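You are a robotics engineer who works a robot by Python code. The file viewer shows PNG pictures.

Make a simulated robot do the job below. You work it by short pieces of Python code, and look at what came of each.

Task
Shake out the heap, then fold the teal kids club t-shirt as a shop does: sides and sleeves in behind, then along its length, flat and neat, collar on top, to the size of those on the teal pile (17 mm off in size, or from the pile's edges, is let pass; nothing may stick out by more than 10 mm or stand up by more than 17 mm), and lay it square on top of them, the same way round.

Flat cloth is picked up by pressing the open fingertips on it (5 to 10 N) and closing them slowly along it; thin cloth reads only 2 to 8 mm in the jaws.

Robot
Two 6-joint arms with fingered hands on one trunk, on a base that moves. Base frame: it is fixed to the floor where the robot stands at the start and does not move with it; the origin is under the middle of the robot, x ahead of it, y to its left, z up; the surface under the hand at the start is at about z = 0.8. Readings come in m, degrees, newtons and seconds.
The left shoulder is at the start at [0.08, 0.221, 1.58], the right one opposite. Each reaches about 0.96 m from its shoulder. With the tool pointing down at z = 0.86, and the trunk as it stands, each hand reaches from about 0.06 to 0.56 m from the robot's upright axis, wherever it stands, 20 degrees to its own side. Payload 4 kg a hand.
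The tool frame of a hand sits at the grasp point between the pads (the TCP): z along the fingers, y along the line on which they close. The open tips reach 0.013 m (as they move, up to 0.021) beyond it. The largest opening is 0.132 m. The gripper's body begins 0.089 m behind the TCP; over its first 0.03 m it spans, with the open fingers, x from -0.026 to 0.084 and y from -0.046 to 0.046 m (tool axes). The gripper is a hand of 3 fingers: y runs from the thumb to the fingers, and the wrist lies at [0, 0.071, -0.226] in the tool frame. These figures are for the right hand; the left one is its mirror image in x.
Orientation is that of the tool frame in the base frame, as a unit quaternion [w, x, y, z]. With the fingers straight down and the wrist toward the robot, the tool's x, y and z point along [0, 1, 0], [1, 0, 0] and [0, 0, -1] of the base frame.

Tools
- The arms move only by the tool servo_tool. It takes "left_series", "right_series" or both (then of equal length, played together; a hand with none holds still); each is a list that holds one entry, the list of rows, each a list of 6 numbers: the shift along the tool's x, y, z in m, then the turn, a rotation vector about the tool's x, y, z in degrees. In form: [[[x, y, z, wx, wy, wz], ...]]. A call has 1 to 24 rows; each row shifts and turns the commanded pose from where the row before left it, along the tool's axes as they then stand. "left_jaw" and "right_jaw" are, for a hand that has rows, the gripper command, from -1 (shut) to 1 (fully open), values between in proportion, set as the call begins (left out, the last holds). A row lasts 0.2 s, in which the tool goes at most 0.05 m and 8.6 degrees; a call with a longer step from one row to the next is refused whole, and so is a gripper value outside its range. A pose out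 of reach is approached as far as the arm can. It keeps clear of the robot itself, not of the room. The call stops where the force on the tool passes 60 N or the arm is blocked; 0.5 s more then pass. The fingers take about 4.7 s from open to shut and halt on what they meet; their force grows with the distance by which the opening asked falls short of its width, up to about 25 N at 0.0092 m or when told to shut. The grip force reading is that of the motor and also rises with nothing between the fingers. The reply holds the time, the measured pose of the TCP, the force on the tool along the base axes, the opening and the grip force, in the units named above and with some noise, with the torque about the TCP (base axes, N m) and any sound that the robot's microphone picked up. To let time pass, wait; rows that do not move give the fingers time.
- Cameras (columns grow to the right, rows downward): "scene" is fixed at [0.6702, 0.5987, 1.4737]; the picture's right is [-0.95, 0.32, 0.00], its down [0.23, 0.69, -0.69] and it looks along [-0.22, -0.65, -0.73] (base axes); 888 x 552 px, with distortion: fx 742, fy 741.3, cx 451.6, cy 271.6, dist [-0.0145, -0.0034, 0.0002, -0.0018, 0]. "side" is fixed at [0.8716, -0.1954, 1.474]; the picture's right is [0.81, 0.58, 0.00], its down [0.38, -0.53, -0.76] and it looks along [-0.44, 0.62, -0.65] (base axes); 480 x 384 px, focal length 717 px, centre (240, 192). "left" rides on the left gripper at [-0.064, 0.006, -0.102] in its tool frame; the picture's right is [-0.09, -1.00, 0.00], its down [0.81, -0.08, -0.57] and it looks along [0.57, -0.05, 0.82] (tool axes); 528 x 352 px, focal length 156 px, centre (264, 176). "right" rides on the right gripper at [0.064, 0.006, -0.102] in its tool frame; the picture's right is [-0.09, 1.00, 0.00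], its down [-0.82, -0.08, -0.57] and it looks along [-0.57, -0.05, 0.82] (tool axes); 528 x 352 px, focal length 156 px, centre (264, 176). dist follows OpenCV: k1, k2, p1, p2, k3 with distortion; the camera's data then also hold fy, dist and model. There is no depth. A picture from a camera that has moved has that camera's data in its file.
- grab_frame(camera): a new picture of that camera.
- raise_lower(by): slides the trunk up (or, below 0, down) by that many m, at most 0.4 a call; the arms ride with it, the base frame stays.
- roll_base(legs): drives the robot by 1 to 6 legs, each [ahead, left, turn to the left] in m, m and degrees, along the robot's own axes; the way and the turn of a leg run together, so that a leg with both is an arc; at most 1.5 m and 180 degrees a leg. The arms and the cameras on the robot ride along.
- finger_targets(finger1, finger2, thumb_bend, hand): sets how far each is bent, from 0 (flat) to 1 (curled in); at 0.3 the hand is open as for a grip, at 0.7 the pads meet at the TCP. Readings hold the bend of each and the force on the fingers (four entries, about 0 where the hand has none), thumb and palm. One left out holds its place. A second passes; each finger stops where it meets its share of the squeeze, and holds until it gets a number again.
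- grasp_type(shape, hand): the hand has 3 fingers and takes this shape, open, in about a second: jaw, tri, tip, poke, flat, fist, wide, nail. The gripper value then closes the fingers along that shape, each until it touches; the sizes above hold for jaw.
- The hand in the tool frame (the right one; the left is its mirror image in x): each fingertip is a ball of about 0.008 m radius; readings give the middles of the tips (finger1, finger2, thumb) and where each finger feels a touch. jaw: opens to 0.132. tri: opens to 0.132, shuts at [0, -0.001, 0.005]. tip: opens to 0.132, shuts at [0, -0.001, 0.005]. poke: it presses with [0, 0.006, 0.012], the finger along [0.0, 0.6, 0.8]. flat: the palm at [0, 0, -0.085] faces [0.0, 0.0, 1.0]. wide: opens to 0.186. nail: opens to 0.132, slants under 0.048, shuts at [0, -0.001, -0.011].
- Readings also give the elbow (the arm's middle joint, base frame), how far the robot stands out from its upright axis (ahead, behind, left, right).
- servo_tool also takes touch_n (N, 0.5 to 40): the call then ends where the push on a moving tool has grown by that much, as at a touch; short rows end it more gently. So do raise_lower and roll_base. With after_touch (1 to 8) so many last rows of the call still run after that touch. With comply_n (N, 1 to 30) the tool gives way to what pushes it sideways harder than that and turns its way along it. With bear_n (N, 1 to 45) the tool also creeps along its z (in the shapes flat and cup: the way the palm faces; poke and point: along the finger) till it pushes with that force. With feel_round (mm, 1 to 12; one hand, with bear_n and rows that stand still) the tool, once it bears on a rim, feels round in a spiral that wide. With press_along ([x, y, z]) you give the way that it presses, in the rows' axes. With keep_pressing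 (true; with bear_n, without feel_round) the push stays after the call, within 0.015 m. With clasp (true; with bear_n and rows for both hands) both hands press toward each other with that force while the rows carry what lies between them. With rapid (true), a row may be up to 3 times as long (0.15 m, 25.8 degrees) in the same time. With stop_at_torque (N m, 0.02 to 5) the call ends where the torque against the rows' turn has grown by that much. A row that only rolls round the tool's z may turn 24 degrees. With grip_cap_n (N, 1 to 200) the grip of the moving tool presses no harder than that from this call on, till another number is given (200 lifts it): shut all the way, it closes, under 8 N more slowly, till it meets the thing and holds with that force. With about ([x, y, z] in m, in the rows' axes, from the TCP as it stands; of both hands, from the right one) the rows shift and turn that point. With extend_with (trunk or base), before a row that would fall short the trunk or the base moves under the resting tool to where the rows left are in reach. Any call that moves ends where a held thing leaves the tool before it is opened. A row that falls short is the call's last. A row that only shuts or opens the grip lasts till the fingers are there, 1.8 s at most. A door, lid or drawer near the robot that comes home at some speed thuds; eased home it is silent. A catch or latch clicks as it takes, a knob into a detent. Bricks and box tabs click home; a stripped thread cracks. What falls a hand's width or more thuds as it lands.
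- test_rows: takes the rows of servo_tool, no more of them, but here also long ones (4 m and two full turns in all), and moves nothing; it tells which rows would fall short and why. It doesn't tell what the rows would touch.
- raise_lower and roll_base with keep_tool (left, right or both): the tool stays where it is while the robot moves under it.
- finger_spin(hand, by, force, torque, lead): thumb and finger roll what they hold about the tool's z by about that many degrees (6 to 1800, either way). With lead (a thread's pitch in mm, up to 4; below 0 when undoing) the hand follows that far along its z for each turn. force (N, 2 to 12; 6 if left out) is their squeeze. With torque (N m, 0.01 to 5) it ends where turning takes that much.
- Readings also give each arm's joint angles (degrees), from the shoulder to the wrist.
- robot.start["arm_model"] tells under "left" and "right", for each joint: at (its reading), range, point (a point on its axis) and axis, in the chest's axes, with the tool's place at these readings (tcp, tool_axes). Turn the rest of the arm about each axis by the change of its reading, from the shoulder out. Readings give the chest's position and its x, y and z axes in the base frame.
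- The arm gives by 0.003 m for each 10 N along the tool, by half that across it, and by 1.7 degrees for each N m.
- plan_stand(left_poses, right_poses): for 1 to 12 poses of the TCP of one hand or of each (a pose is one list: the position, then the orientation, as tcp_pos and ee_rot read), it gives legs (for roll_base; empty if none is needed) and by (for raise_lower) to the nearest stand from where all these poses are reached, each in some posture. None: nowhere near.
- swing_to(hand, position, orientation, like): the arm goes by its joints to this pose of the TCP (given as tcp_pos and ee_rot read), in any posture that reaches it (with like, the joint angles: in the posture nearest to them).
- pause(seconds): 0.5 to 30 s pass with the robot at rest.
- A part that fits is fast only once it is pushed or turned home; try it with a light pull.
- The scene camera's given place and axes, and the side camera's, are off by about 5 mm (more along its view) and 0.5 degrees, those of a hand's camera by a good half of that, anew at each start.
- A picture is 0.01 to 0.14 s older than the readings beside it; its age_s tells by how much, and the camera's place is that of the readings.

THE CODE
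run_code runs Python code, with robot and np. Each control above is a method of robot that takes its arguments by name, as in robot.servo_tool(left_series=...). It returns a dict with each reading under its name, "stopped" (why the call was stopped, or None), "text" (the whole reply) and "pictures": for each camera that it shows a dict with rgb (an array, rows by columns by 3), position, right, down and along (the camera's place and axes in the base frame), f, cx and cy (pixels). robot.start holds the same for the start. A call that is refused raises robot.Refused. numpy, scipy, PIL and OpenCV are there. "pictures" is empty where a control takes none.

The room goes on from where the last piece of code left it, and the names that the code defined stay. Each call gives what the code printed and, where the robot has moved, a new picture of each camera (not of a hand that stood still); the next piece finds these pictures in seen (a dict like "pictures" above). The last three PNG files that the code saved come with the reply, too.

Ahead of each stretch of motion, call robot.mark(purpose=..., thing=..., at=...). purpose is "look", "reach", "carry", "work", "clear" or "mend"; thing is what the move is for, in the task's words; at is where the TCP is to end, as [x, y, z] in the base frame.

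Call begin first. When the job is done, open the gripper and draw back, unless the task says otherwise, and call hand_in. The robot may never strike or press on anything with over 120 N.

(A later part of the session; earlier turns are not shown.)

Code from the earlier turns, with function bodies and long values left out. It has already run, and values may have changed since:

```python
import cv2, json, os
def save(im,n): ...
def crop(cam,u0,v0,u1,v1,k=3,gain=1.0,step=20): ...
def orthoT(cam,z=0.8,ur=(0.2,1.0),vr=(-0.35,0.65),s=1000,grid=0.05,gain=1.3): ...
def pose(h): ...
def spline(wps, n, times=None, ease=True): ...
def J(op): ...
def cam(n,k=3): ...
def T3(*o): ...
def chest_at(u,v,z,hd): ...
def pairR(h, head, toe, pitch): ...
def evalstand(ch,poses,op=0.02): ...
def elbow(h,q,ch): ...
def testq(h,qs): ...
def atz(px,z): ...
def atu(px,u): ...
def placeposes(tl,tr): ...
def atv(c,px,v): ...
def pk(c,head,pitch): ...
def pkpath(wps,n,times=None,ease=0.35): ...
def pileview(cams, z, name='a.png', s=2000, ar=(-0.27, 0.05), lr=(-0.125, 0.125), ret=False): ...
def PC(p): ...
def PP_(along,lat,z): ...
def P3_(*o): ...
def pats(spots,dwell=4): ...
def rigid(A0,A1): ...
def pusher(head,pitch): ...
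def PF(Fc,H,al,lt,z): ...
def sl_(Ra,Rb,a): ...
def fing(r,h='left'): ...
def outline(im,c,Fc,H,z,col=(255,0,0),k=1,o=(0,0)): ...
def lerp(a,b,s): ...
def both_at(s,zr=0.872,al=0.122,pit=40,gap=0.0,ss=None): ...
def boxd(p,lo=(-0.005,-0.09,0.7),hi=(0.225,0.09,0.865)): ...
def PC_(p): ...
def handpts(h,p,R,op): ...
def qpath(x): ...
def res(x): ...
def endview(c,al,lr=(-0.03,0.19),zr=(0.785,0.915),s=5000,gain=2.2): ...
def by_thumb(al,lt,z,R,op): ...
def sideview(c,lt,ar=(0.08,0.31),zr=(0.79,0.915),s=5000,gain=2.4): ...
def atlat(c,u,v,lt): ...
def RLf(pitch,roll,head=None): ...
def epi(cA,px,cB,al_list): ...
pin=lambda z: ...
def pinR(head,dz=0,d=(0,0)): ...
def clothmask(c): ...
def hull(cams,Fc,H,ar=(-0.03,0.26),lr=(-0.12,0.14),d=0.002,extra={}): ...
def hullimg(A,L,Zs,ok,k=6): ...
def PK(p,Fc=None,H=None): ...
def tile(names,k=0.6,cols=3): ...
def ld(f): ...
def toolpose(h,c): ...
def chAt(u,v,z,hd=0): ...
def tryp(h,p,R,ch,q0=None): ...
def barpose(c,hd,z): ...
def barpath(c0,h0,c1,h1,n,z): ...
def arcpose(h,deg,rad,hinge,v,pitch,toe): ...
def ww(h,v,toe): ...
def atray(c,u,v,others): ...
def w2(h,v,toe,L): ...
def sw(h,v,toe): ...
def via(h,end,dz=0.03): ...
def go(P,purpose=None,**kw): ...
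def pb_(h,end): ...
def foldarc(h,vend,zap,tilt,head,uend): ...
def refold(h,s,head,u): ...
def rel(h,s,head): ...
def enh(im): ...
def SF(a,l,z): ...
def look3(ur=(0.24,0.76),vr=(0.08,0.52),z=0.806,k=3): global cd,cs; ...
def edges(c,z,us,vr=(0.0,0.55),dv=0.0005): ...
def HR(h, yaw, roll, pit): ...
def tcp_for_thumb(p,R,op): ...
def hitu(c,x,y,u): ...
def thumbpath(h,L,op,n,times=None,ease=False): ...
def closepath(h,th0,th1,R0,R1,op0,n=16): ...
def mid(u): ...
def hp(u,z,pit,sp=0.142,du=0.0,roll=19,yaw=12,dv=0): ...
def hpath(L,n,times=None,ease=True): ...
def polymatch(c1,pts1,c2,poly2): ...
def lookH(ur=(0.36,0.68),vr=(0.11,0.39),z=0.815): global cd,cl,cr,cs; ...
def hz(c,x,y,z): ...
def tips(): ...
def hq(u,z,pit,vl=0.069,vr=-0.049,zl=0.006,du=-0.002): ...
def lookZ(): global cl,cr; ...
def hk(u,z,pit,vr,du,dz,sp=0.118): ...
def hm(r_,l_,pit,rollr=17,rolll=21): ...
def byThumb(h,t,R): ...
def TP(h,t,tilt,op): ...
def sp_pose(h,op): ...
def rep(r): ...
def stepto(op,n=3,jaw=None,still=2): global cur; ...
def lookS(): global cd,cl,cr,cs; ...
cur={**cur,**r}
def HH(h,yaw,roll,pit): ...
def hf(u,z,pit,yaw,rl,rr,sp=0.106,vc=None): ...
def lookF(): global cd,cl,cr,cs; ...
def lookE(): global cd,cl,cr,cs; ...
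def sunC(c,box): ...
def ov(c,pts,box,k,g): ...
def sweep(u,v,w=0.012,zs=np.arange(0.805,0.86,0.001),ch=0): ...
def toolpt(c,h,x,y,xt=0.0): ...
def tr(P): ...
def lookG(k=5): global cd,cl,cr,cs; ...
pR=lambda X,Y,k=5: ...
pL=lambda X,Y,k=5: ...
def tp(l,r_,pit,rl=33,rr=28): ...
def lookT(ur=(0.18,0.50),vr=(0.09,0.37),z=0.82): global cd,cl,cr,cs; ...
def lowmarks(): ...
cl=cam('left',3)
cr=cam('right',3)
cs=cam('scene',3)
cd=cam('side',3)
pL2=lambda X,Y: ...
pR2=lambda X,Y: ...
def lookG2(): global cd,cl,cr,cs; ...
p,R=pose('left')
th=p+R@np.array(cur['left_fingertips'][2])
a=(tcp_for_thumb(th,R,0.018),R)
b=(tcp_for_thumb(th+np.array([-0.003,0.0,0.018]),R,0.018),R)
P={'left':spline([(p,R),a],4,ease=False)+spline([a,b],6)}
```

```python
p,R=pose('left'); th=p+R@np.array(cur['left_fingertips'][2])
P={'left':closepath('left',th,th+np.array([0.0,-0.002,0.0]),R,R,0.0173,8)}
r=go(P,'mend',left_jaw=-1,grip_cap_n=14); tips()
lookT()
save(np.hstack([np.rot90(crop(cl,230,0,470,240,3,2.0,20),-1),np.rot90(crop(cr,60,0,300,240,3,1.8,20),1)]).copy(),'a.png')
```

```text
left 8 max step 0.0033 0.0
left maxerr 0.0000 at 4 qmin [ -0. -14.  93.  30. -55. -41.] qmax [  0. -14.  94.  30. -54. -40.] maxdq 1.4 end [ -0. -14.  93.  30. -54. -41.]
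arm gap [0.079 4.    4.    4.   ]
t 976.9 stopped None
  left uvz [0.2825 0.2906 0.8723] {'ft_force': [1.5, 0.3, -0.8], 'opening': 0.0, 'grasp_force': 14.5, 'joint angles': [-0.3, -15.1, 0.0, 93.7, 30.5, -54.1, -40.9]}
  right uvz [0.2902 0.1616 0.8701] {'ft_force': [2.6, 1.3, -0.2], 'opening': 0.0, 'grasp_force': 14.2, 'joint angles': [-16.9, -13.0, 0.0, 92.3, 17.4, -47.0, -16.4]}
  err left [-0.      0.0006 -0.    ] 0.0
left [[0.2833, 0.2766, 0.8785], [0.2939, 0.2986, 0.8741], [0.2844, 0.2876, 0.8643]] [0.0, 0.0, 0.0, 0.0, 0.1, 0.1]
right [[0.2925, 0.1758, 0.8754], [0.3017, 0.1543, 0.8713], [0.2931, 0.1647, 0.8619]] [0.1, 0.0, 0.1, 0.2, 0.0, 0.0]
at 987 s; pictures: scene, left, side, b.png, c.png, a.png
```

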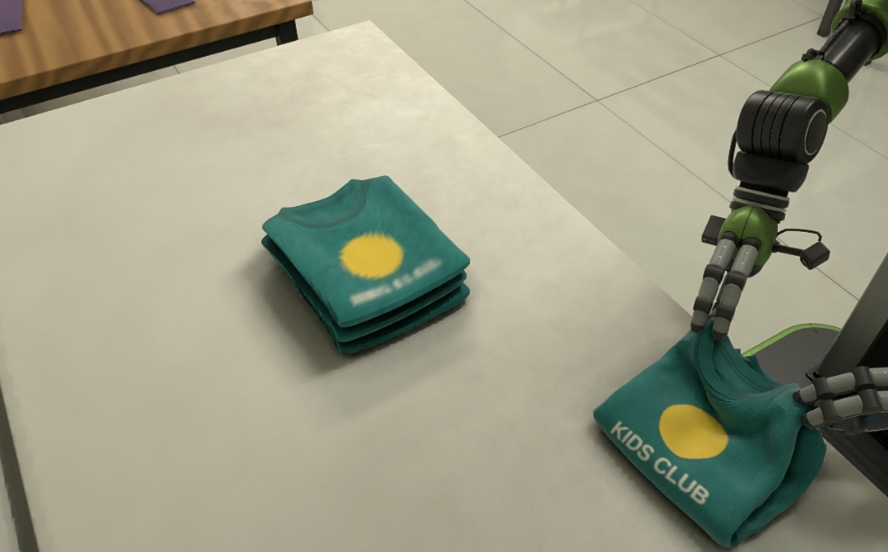

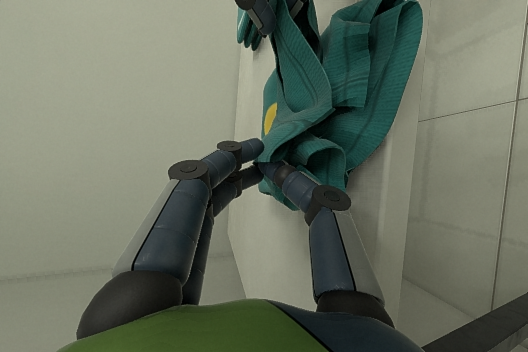

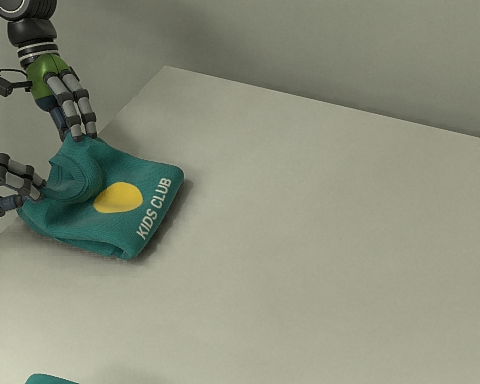

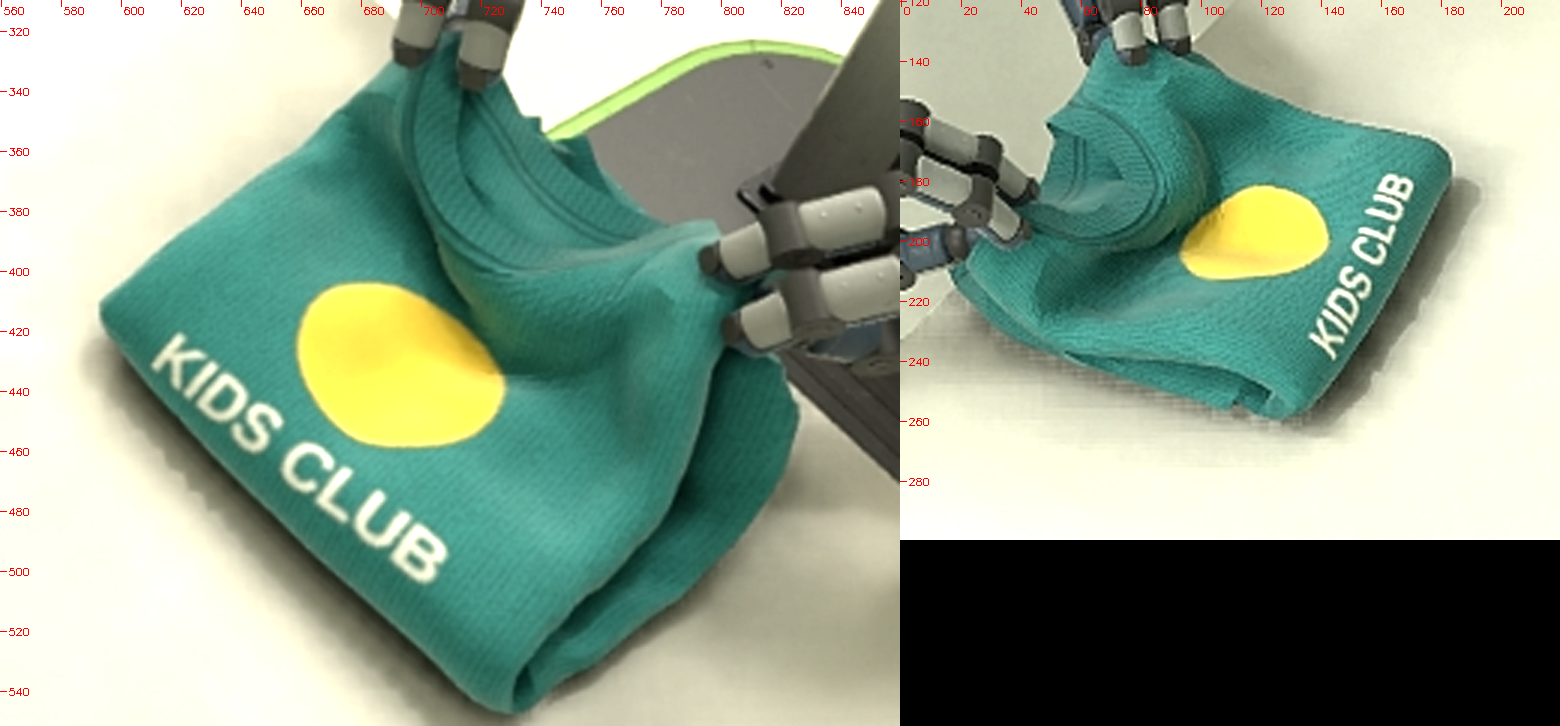

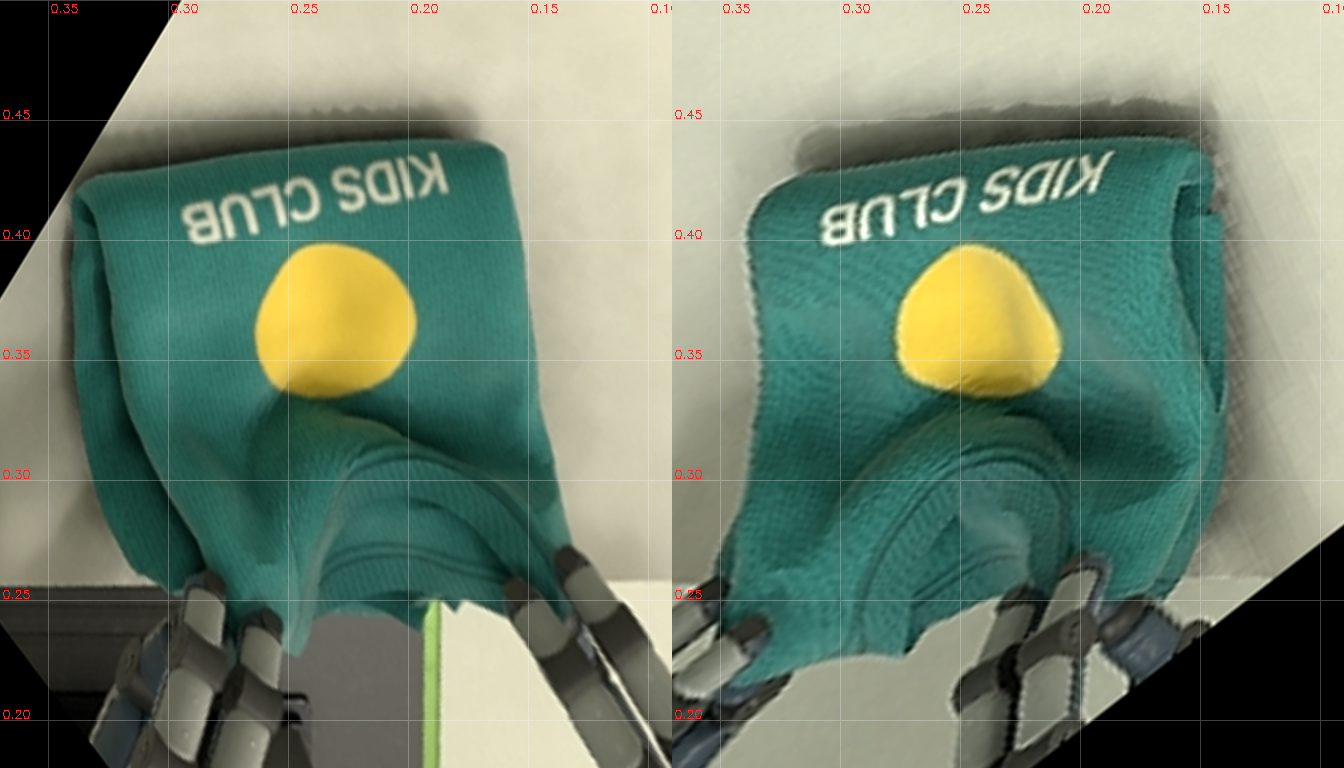

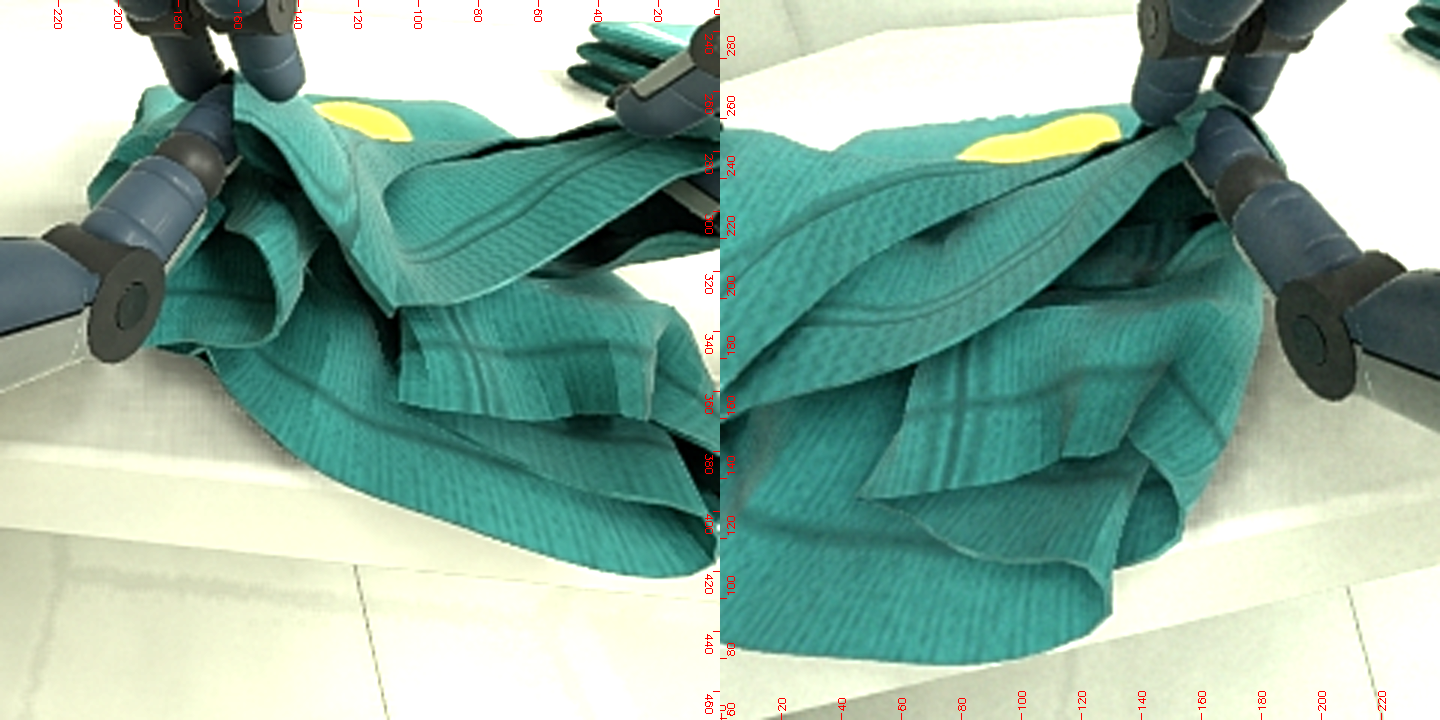

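```python
L=[tp((0.278,0.296,0.889),(0.280,0.170,0.888),68),tp((0.262,0.309,0.909),(0.254,0.180,0.909),62)]
P=hpath(L,12)
r=go(P,'mend'); tips(); lookT()
save(np.hstack([np.rot90(crop(cl,230,0,470,240,3,2.0,20),-1),np.rot90(crop(cr,60,0,300,240,3,1.8,20),1)]).copy(),'a.png')
```

```text
left 12 max step 0.0058 1.25
right 12 max step 0.0068 1.23
left maxerr 0.0000 at 4 qmin [  0. -16.  94.  26. -77. -40.] qmax [  4. -15. 106.  30. -56. -33.] maxdq 2.6 end [  4. -16. 106.  26. -77. -33.]
right maxerr 0.0000 at 0 qmin [-21. -15.  93.  15. -68. -16.] qmax [-17. -13. 107.  17. -49.  -5.] maxdq 2.4 end [-21. -15. 107.  15. -68.  -5.]
arm gap [0.08 0.   4.   4.  ]
t 995.8 stopped None
  left uvz [0.2622 0.3119 0.9166] {'ft_force': [1.2, -0.3, -1.1], 'opening': 0.0, 'grasp_force': 14.4, 'joint angles': [4.2, -16.1, 0.0, 107.1, 26.4, -77.2, -33.0]}
  right uvz [0.2527 0.1763 0.9175] {'ft_force': [2.7, 1.0, -0.2], 'opening': 0.0, 'grasp_force': 13.8, 'joint angles': [-20.7, -16.1, 0.0, 107.9, 14.6, -68.0, -4.6]}
  err left [ 0.0005 -0.0001 -0.0006] 0.1
  err right [-0.0001 -0.0006 -0.0001] 0.2
left [[0.2642, 0.298, 0.9226], [0.273, 0.3194, 0.9152], [0.2625, 0.3089, 0.9084]] [0.0, 0.1, 0.0, 0.1, 0.0, 0.0]
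right [[0.2559, 0.1904, 0.9222], [0.2642, 0.1689, 0.9166], [0.2539, 0.1794, 0.9089]] [0.1, 0.0, 0.0, 0.1, 0.0, 0.0]
at 999 s; pictures: scene, right, left, side, b.png, c.png, a.png
```

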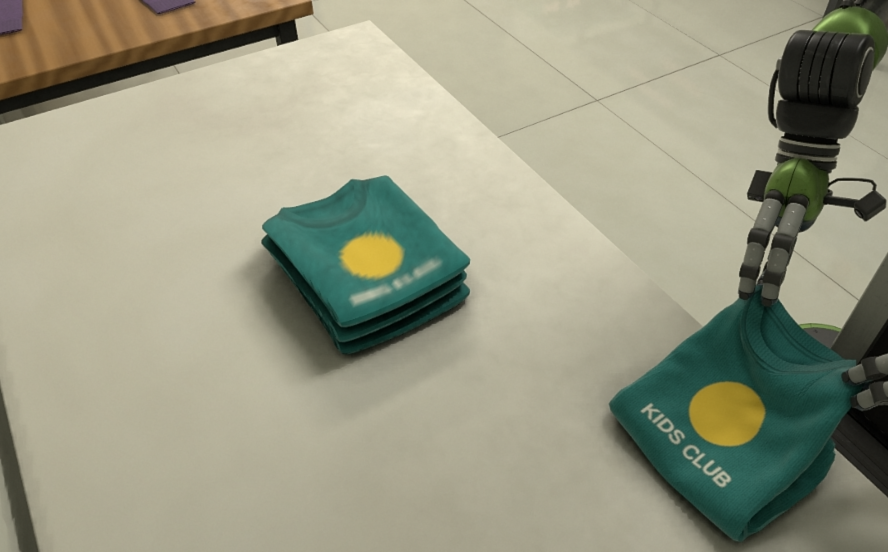

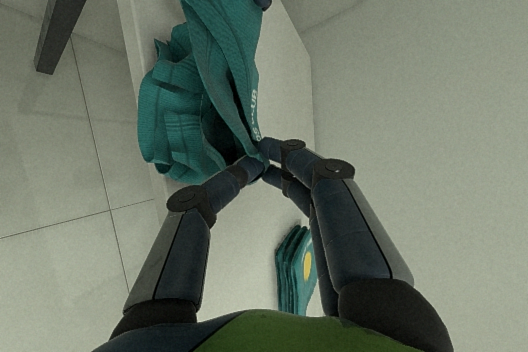

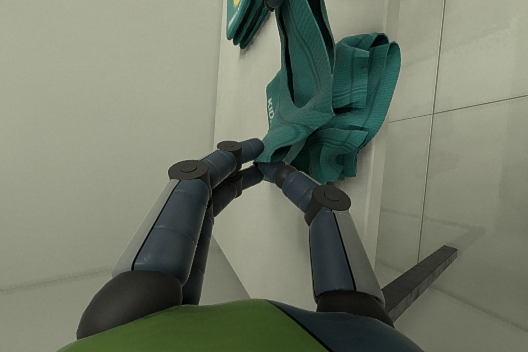

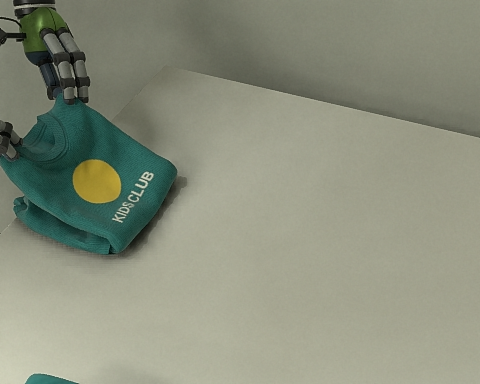

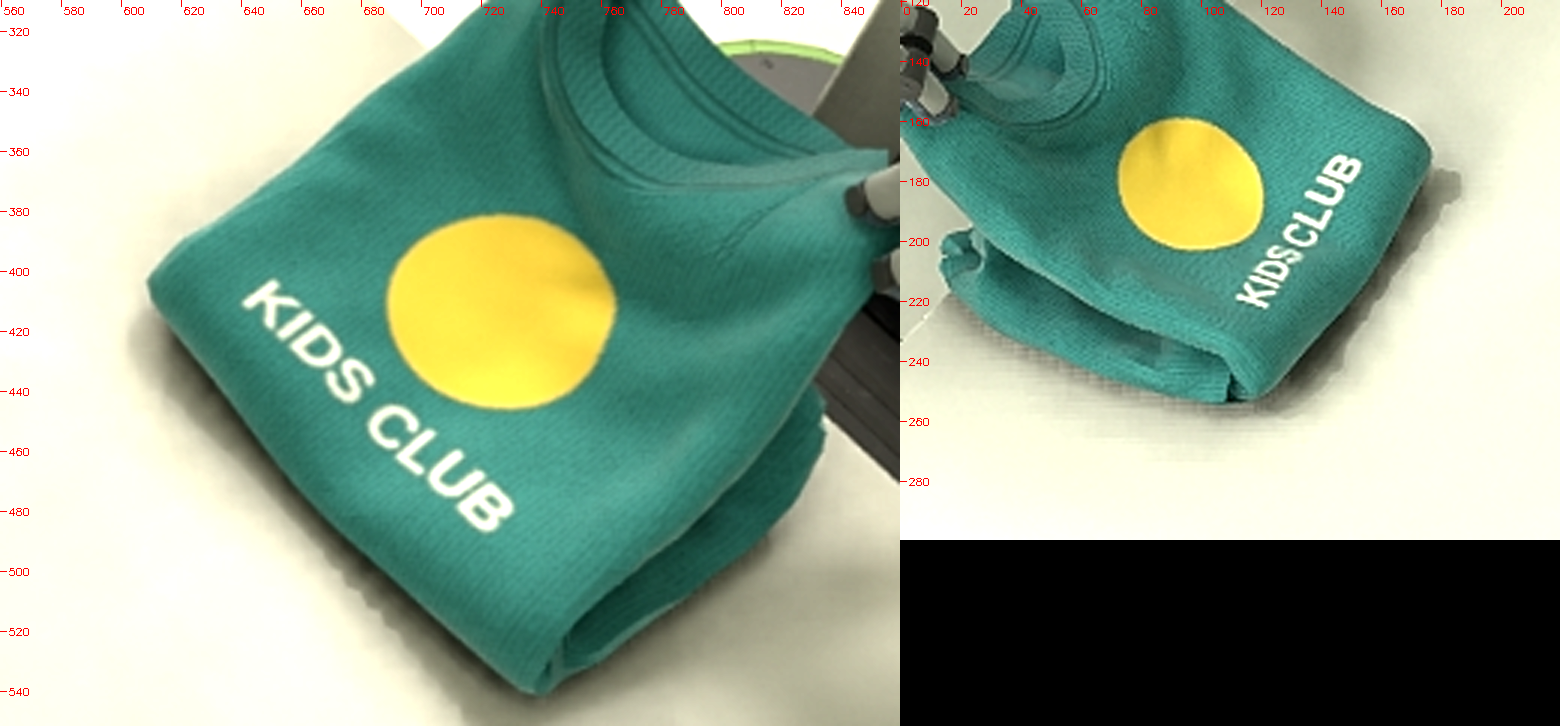

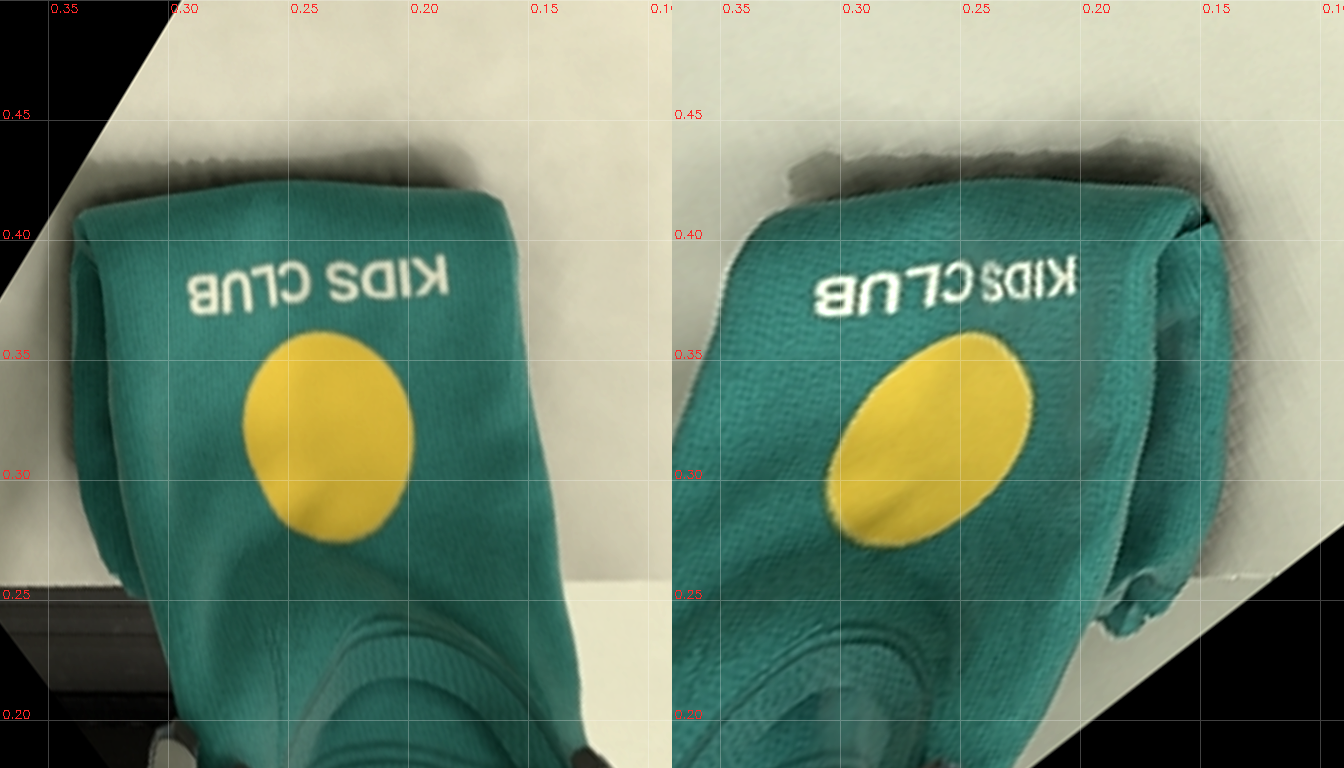

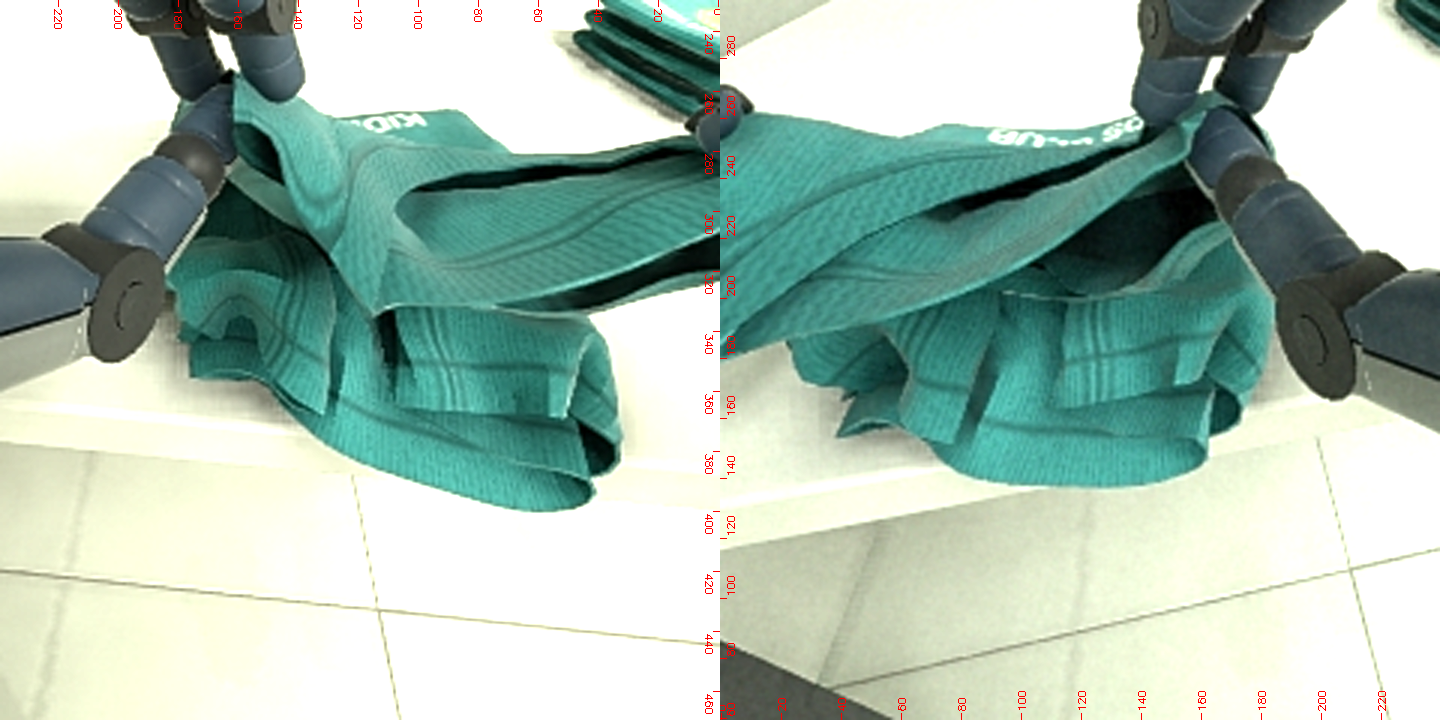

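```python
pL3=lambda X,Y:(230+Y/3,(719-X)/3); pR3=lambda X,Y:(60+(719-Y)/3,(X-720)/3)
for nm,a,b in [('Lflap corner',(326,413),(955,443)),('Rflap corner',(400,405),(1060,408)),('R pleat',(594,492),(1207,455)),('L hem corner',(190,376),(838,436)),('R roll',(620,450),(1242,415))]:
    print(nm,T3((cl,*pL3(*a)),(cr,*pR3(*b))))
for X,Y in [(300,425),(400,475),(540,510)]: print('L',hz(cl,*pL3(X,Y),0.799).round(3))
for X,Y in [(960,472),(1100,487),(1190,470)]: print('R',hz(cr,*pR3(X,Y),0.799).round(3))
# text ends and sun extremes
for nm,a,b in [('K',(560+250/3,310+300/3),(1245/3-300,120+300/3)),('B',(560+497/3,310+525/3),(1352/3-300,120+160/3))]:
    print(nm,T3((cs,*a),(cd,*b)))
```

```text
Lflap corner (array([0.2416, 0.2678, 0.809 ]), [0.8, 0.8])
Rflap corner (array([0.2511, 0.2382, 0.8011]), [1.3, 1.3])
R pleat (array([0.2279, 0.1868, 0.8039]), [0.2, 0.2])
L hem corner (array([0.2548, 0.3136, 0.7999]), [0.9, 1.1])
R roll (array([0.2374, 0.174 , 0.808 ]), [1.3, 1.1])
L [0.241 0.275 0.799]
L [0.229 0.244 0.799]
L [0.224 0.204 0.799]
R [0.238 0.268 0.799]
R [0.227 0.222 0.799]
R [0.227 0.193 0.799]
K (array([0.3947, 0.1907, 0.8322]), [2.8, 2.1])
B (array([0.3871, 0.2952, 0.8329]), [0.1, 0.1])
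at 999 s; pictures: none, as the robot has not moved
```

```python
a=sunC(cs,(680,370,780,455)); b=sunC(cd,(65,150,130,210)); print(T3((cs,*a),(cd,*b)))
# lower half outline
for X,Y in [(545,690),(620,652),(700,600),(770,540),(815,470),(826,425)]: print('scene left',hz(cs,560+X/3,310+Y/3,0.806).round(3))
for X,Y in [(1225,402),(1150,395),(1080,372),(1010,340),(965,305),(940,265)]: print('side right',hz(cd,X/3-300,120+Y/3,0.806).round(3))
# pile reference
for nm,xy in [('ntipL',(283,208)),('ntipR',(353,179)),('shL',(263,224)),('shR',(388,176))]:
    q=hz(cs,*xy,0.853); print(nm,q.round(3),np.round(PC(q),3))
save(np.hstack([orthoT(cs,0.853,(0.40,0.68),(-0.30,0.0),2400)]),'a.png')
```

```text
(array([0.334 , 0.2405, 0.8402]), [0.4, 0.3])
scene left [0.398 0.337 0.806]
scene left [0.369 0.34  0.806]
scene left [0.334 0.341 0.806]
scene left [0.298 0.339 0.806]
scene left [0.265 0.33  0.806]
scene left [0.248 0.32  0.806]
side right [0.4   0.156 0.806]
side right [0.368 0.146 0.806]
side right [0.332 0.145 0.806]
side right [0.293 0.15  0.806]
side right [0.26  0.16  0.806]
side right [0.233 0.178 0.806]
ntipL [ 0.6   -0.262  0.853] [0.219 0.05  0.853]
ntipR [ 0.5   -0.268  0.853] [ 0.219 -0.05   0.853]
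shL [ 0.632 -0.247  0.853] [0.206 0.083 0.853]
shR [ 0.458 -0.25   0.853] [ 0.198 -0.091  0.853]
at 999 s; pictures: a.png
```

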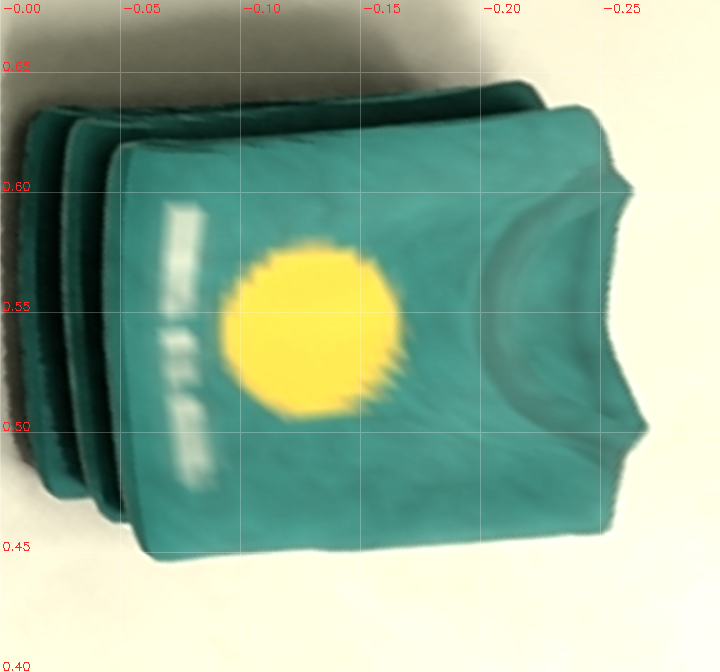

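```python
cd=cam('side',6); cs=cam('scene',6)
save(crop(cd,0,160,150,275,8,1.9,10),'a.png')
save(crop(cs,715,410,855,552,7,2.2,10),'b.png')
save(np.hstack([orthoT(cs,0.808,(0.2,0.46),(0.11,0.37),2600),orthoT(cd,0.808,(0.2,0.46),(0.11,0.37),2600)]),'c.png')
```

```text
at 999 s; pictures: a.png, b.png, c.png
```

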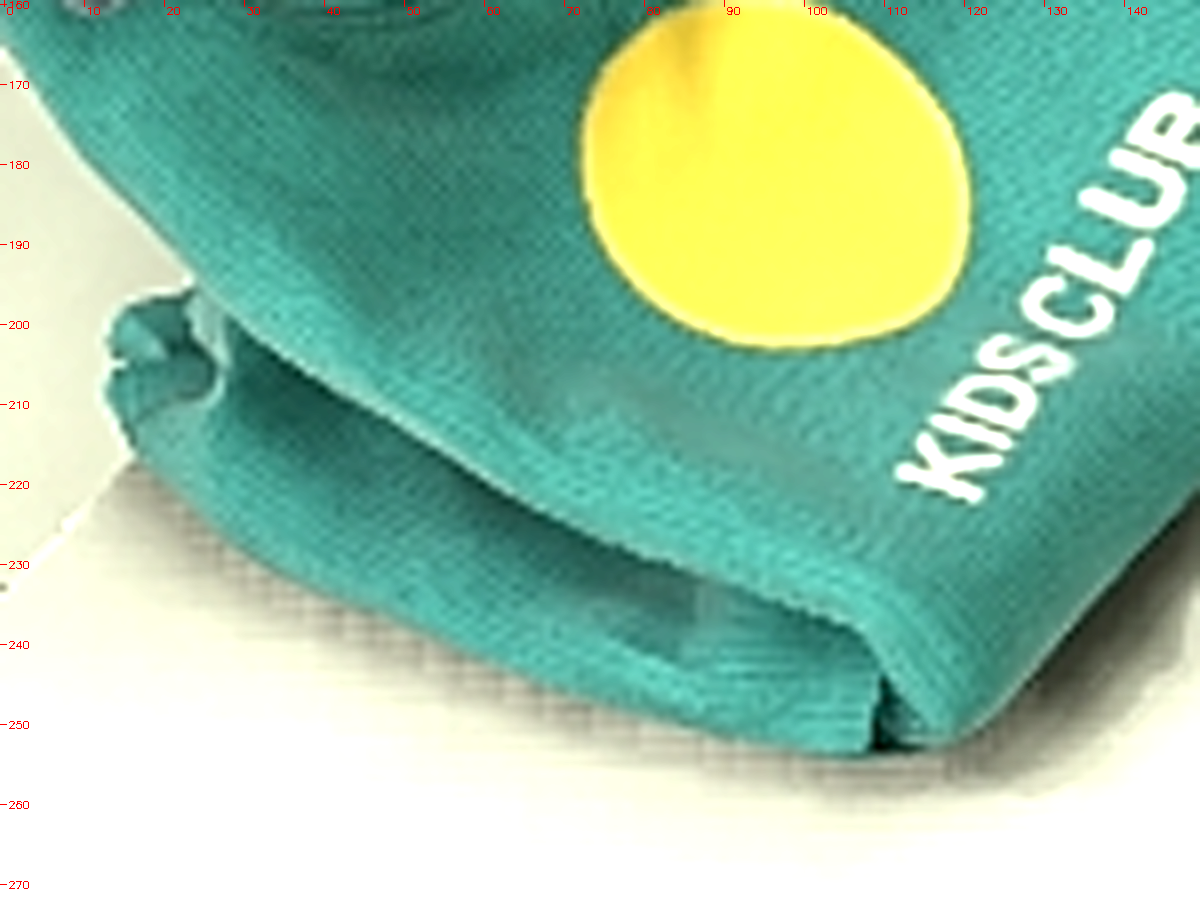

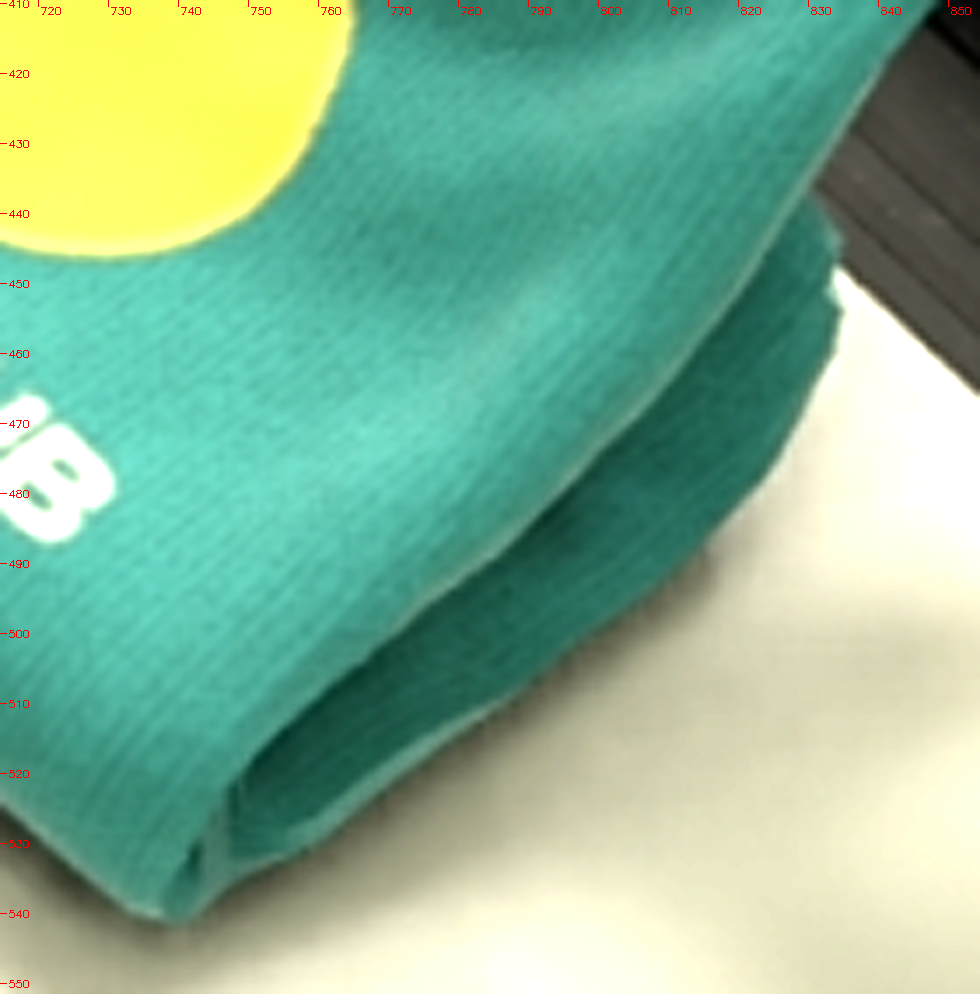

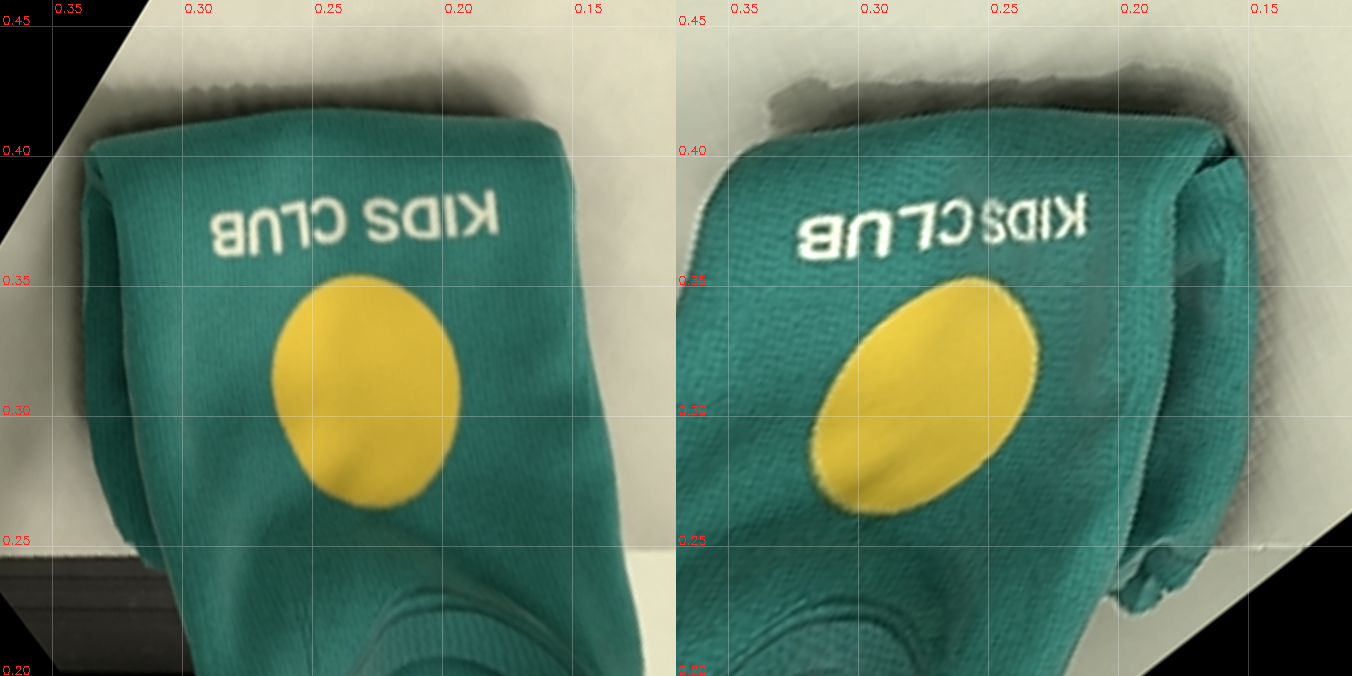

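```python
L=[tp((0.247,0.315,0.884),(0.240,0.184,0.884),66),tp((0.233,0.319,0.853),(0.225,0.187,0.853),71),tp((0.223,0.320,0.822),(0.214,0.188,0.822),75)]
P=hpath(L,15)
r=go(P,'mend'); tips(); lookT()
save(np.hstack([np.rot90(crop(cl,190,0,430,240,3,2.0,20),-1),np.rot90(crop(cr,100,0,340,240,3,1.8,20),1)]).copy(),'a.png')
```

```text
left 15 max step 0.0088 1.26
right 15 max step 0.0088 1.25
left maxerr 0.0000 at 8 qmin [  5. -21.  89.  27. -76. -58.] qmax [  9. -16. 106.  39. -49. -34.] maxdq 2.6 end [  9. -21.  89.  39. -49. -58.]
right maxerr 0.0000 at 7 qmin [-29. -20.  89.   9. -67.  -5.] qmax [-21. -16. 107.  14. -33.  -2.] maxdq 3.3 end [-29. -20.  89.   9. -33.  -2.]
arm gap [0.086 0.    4.    4.   ]
t 1002.6 stopped None
  left uvz [0.2202 0.3234 0.8307] {'ft_force': [1.8, 0.1, -0.8], 'opening': 0.0, 'grasp_force': 13.9, 'joint angles': [8.9, -21.2, 0.0, 89.9, 39.1, -49.8, -58.5]}
  right uvz [0.2106 0.1857 0.8308] {'ft_force': [3.4, 1.0, -0.2], 'opening': 0.0, 'grasp_force': 13.8, 'joint angles': [-29.5, -20.1, 0.0, 89.5, 8.9, -32.5, -1.9]}
  err left [-0.0007  0.0003  0.0008] 0.2
  err right [-0.0002  0.0008  0.0007] 0.3
left [[0.2208, 0.3094, 0.837], [0.231, 0.3309, 0.8317], [0.223, 0.3208, 0.8235]] [0.0, 0.0, 0.0, 0.0, 0.1, 0.0]
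right [[0.2126, 0.1998, 0.8362], [0.2221, 0.1783, 0.8325], [0.2138, 0.1888, 0.8227]] [0.1, 0.0, 0.0, 0.1, 0.0, 0.0]
at 1013 s; pictures: scene, right, left, side, b.png, c.png, a.png
```

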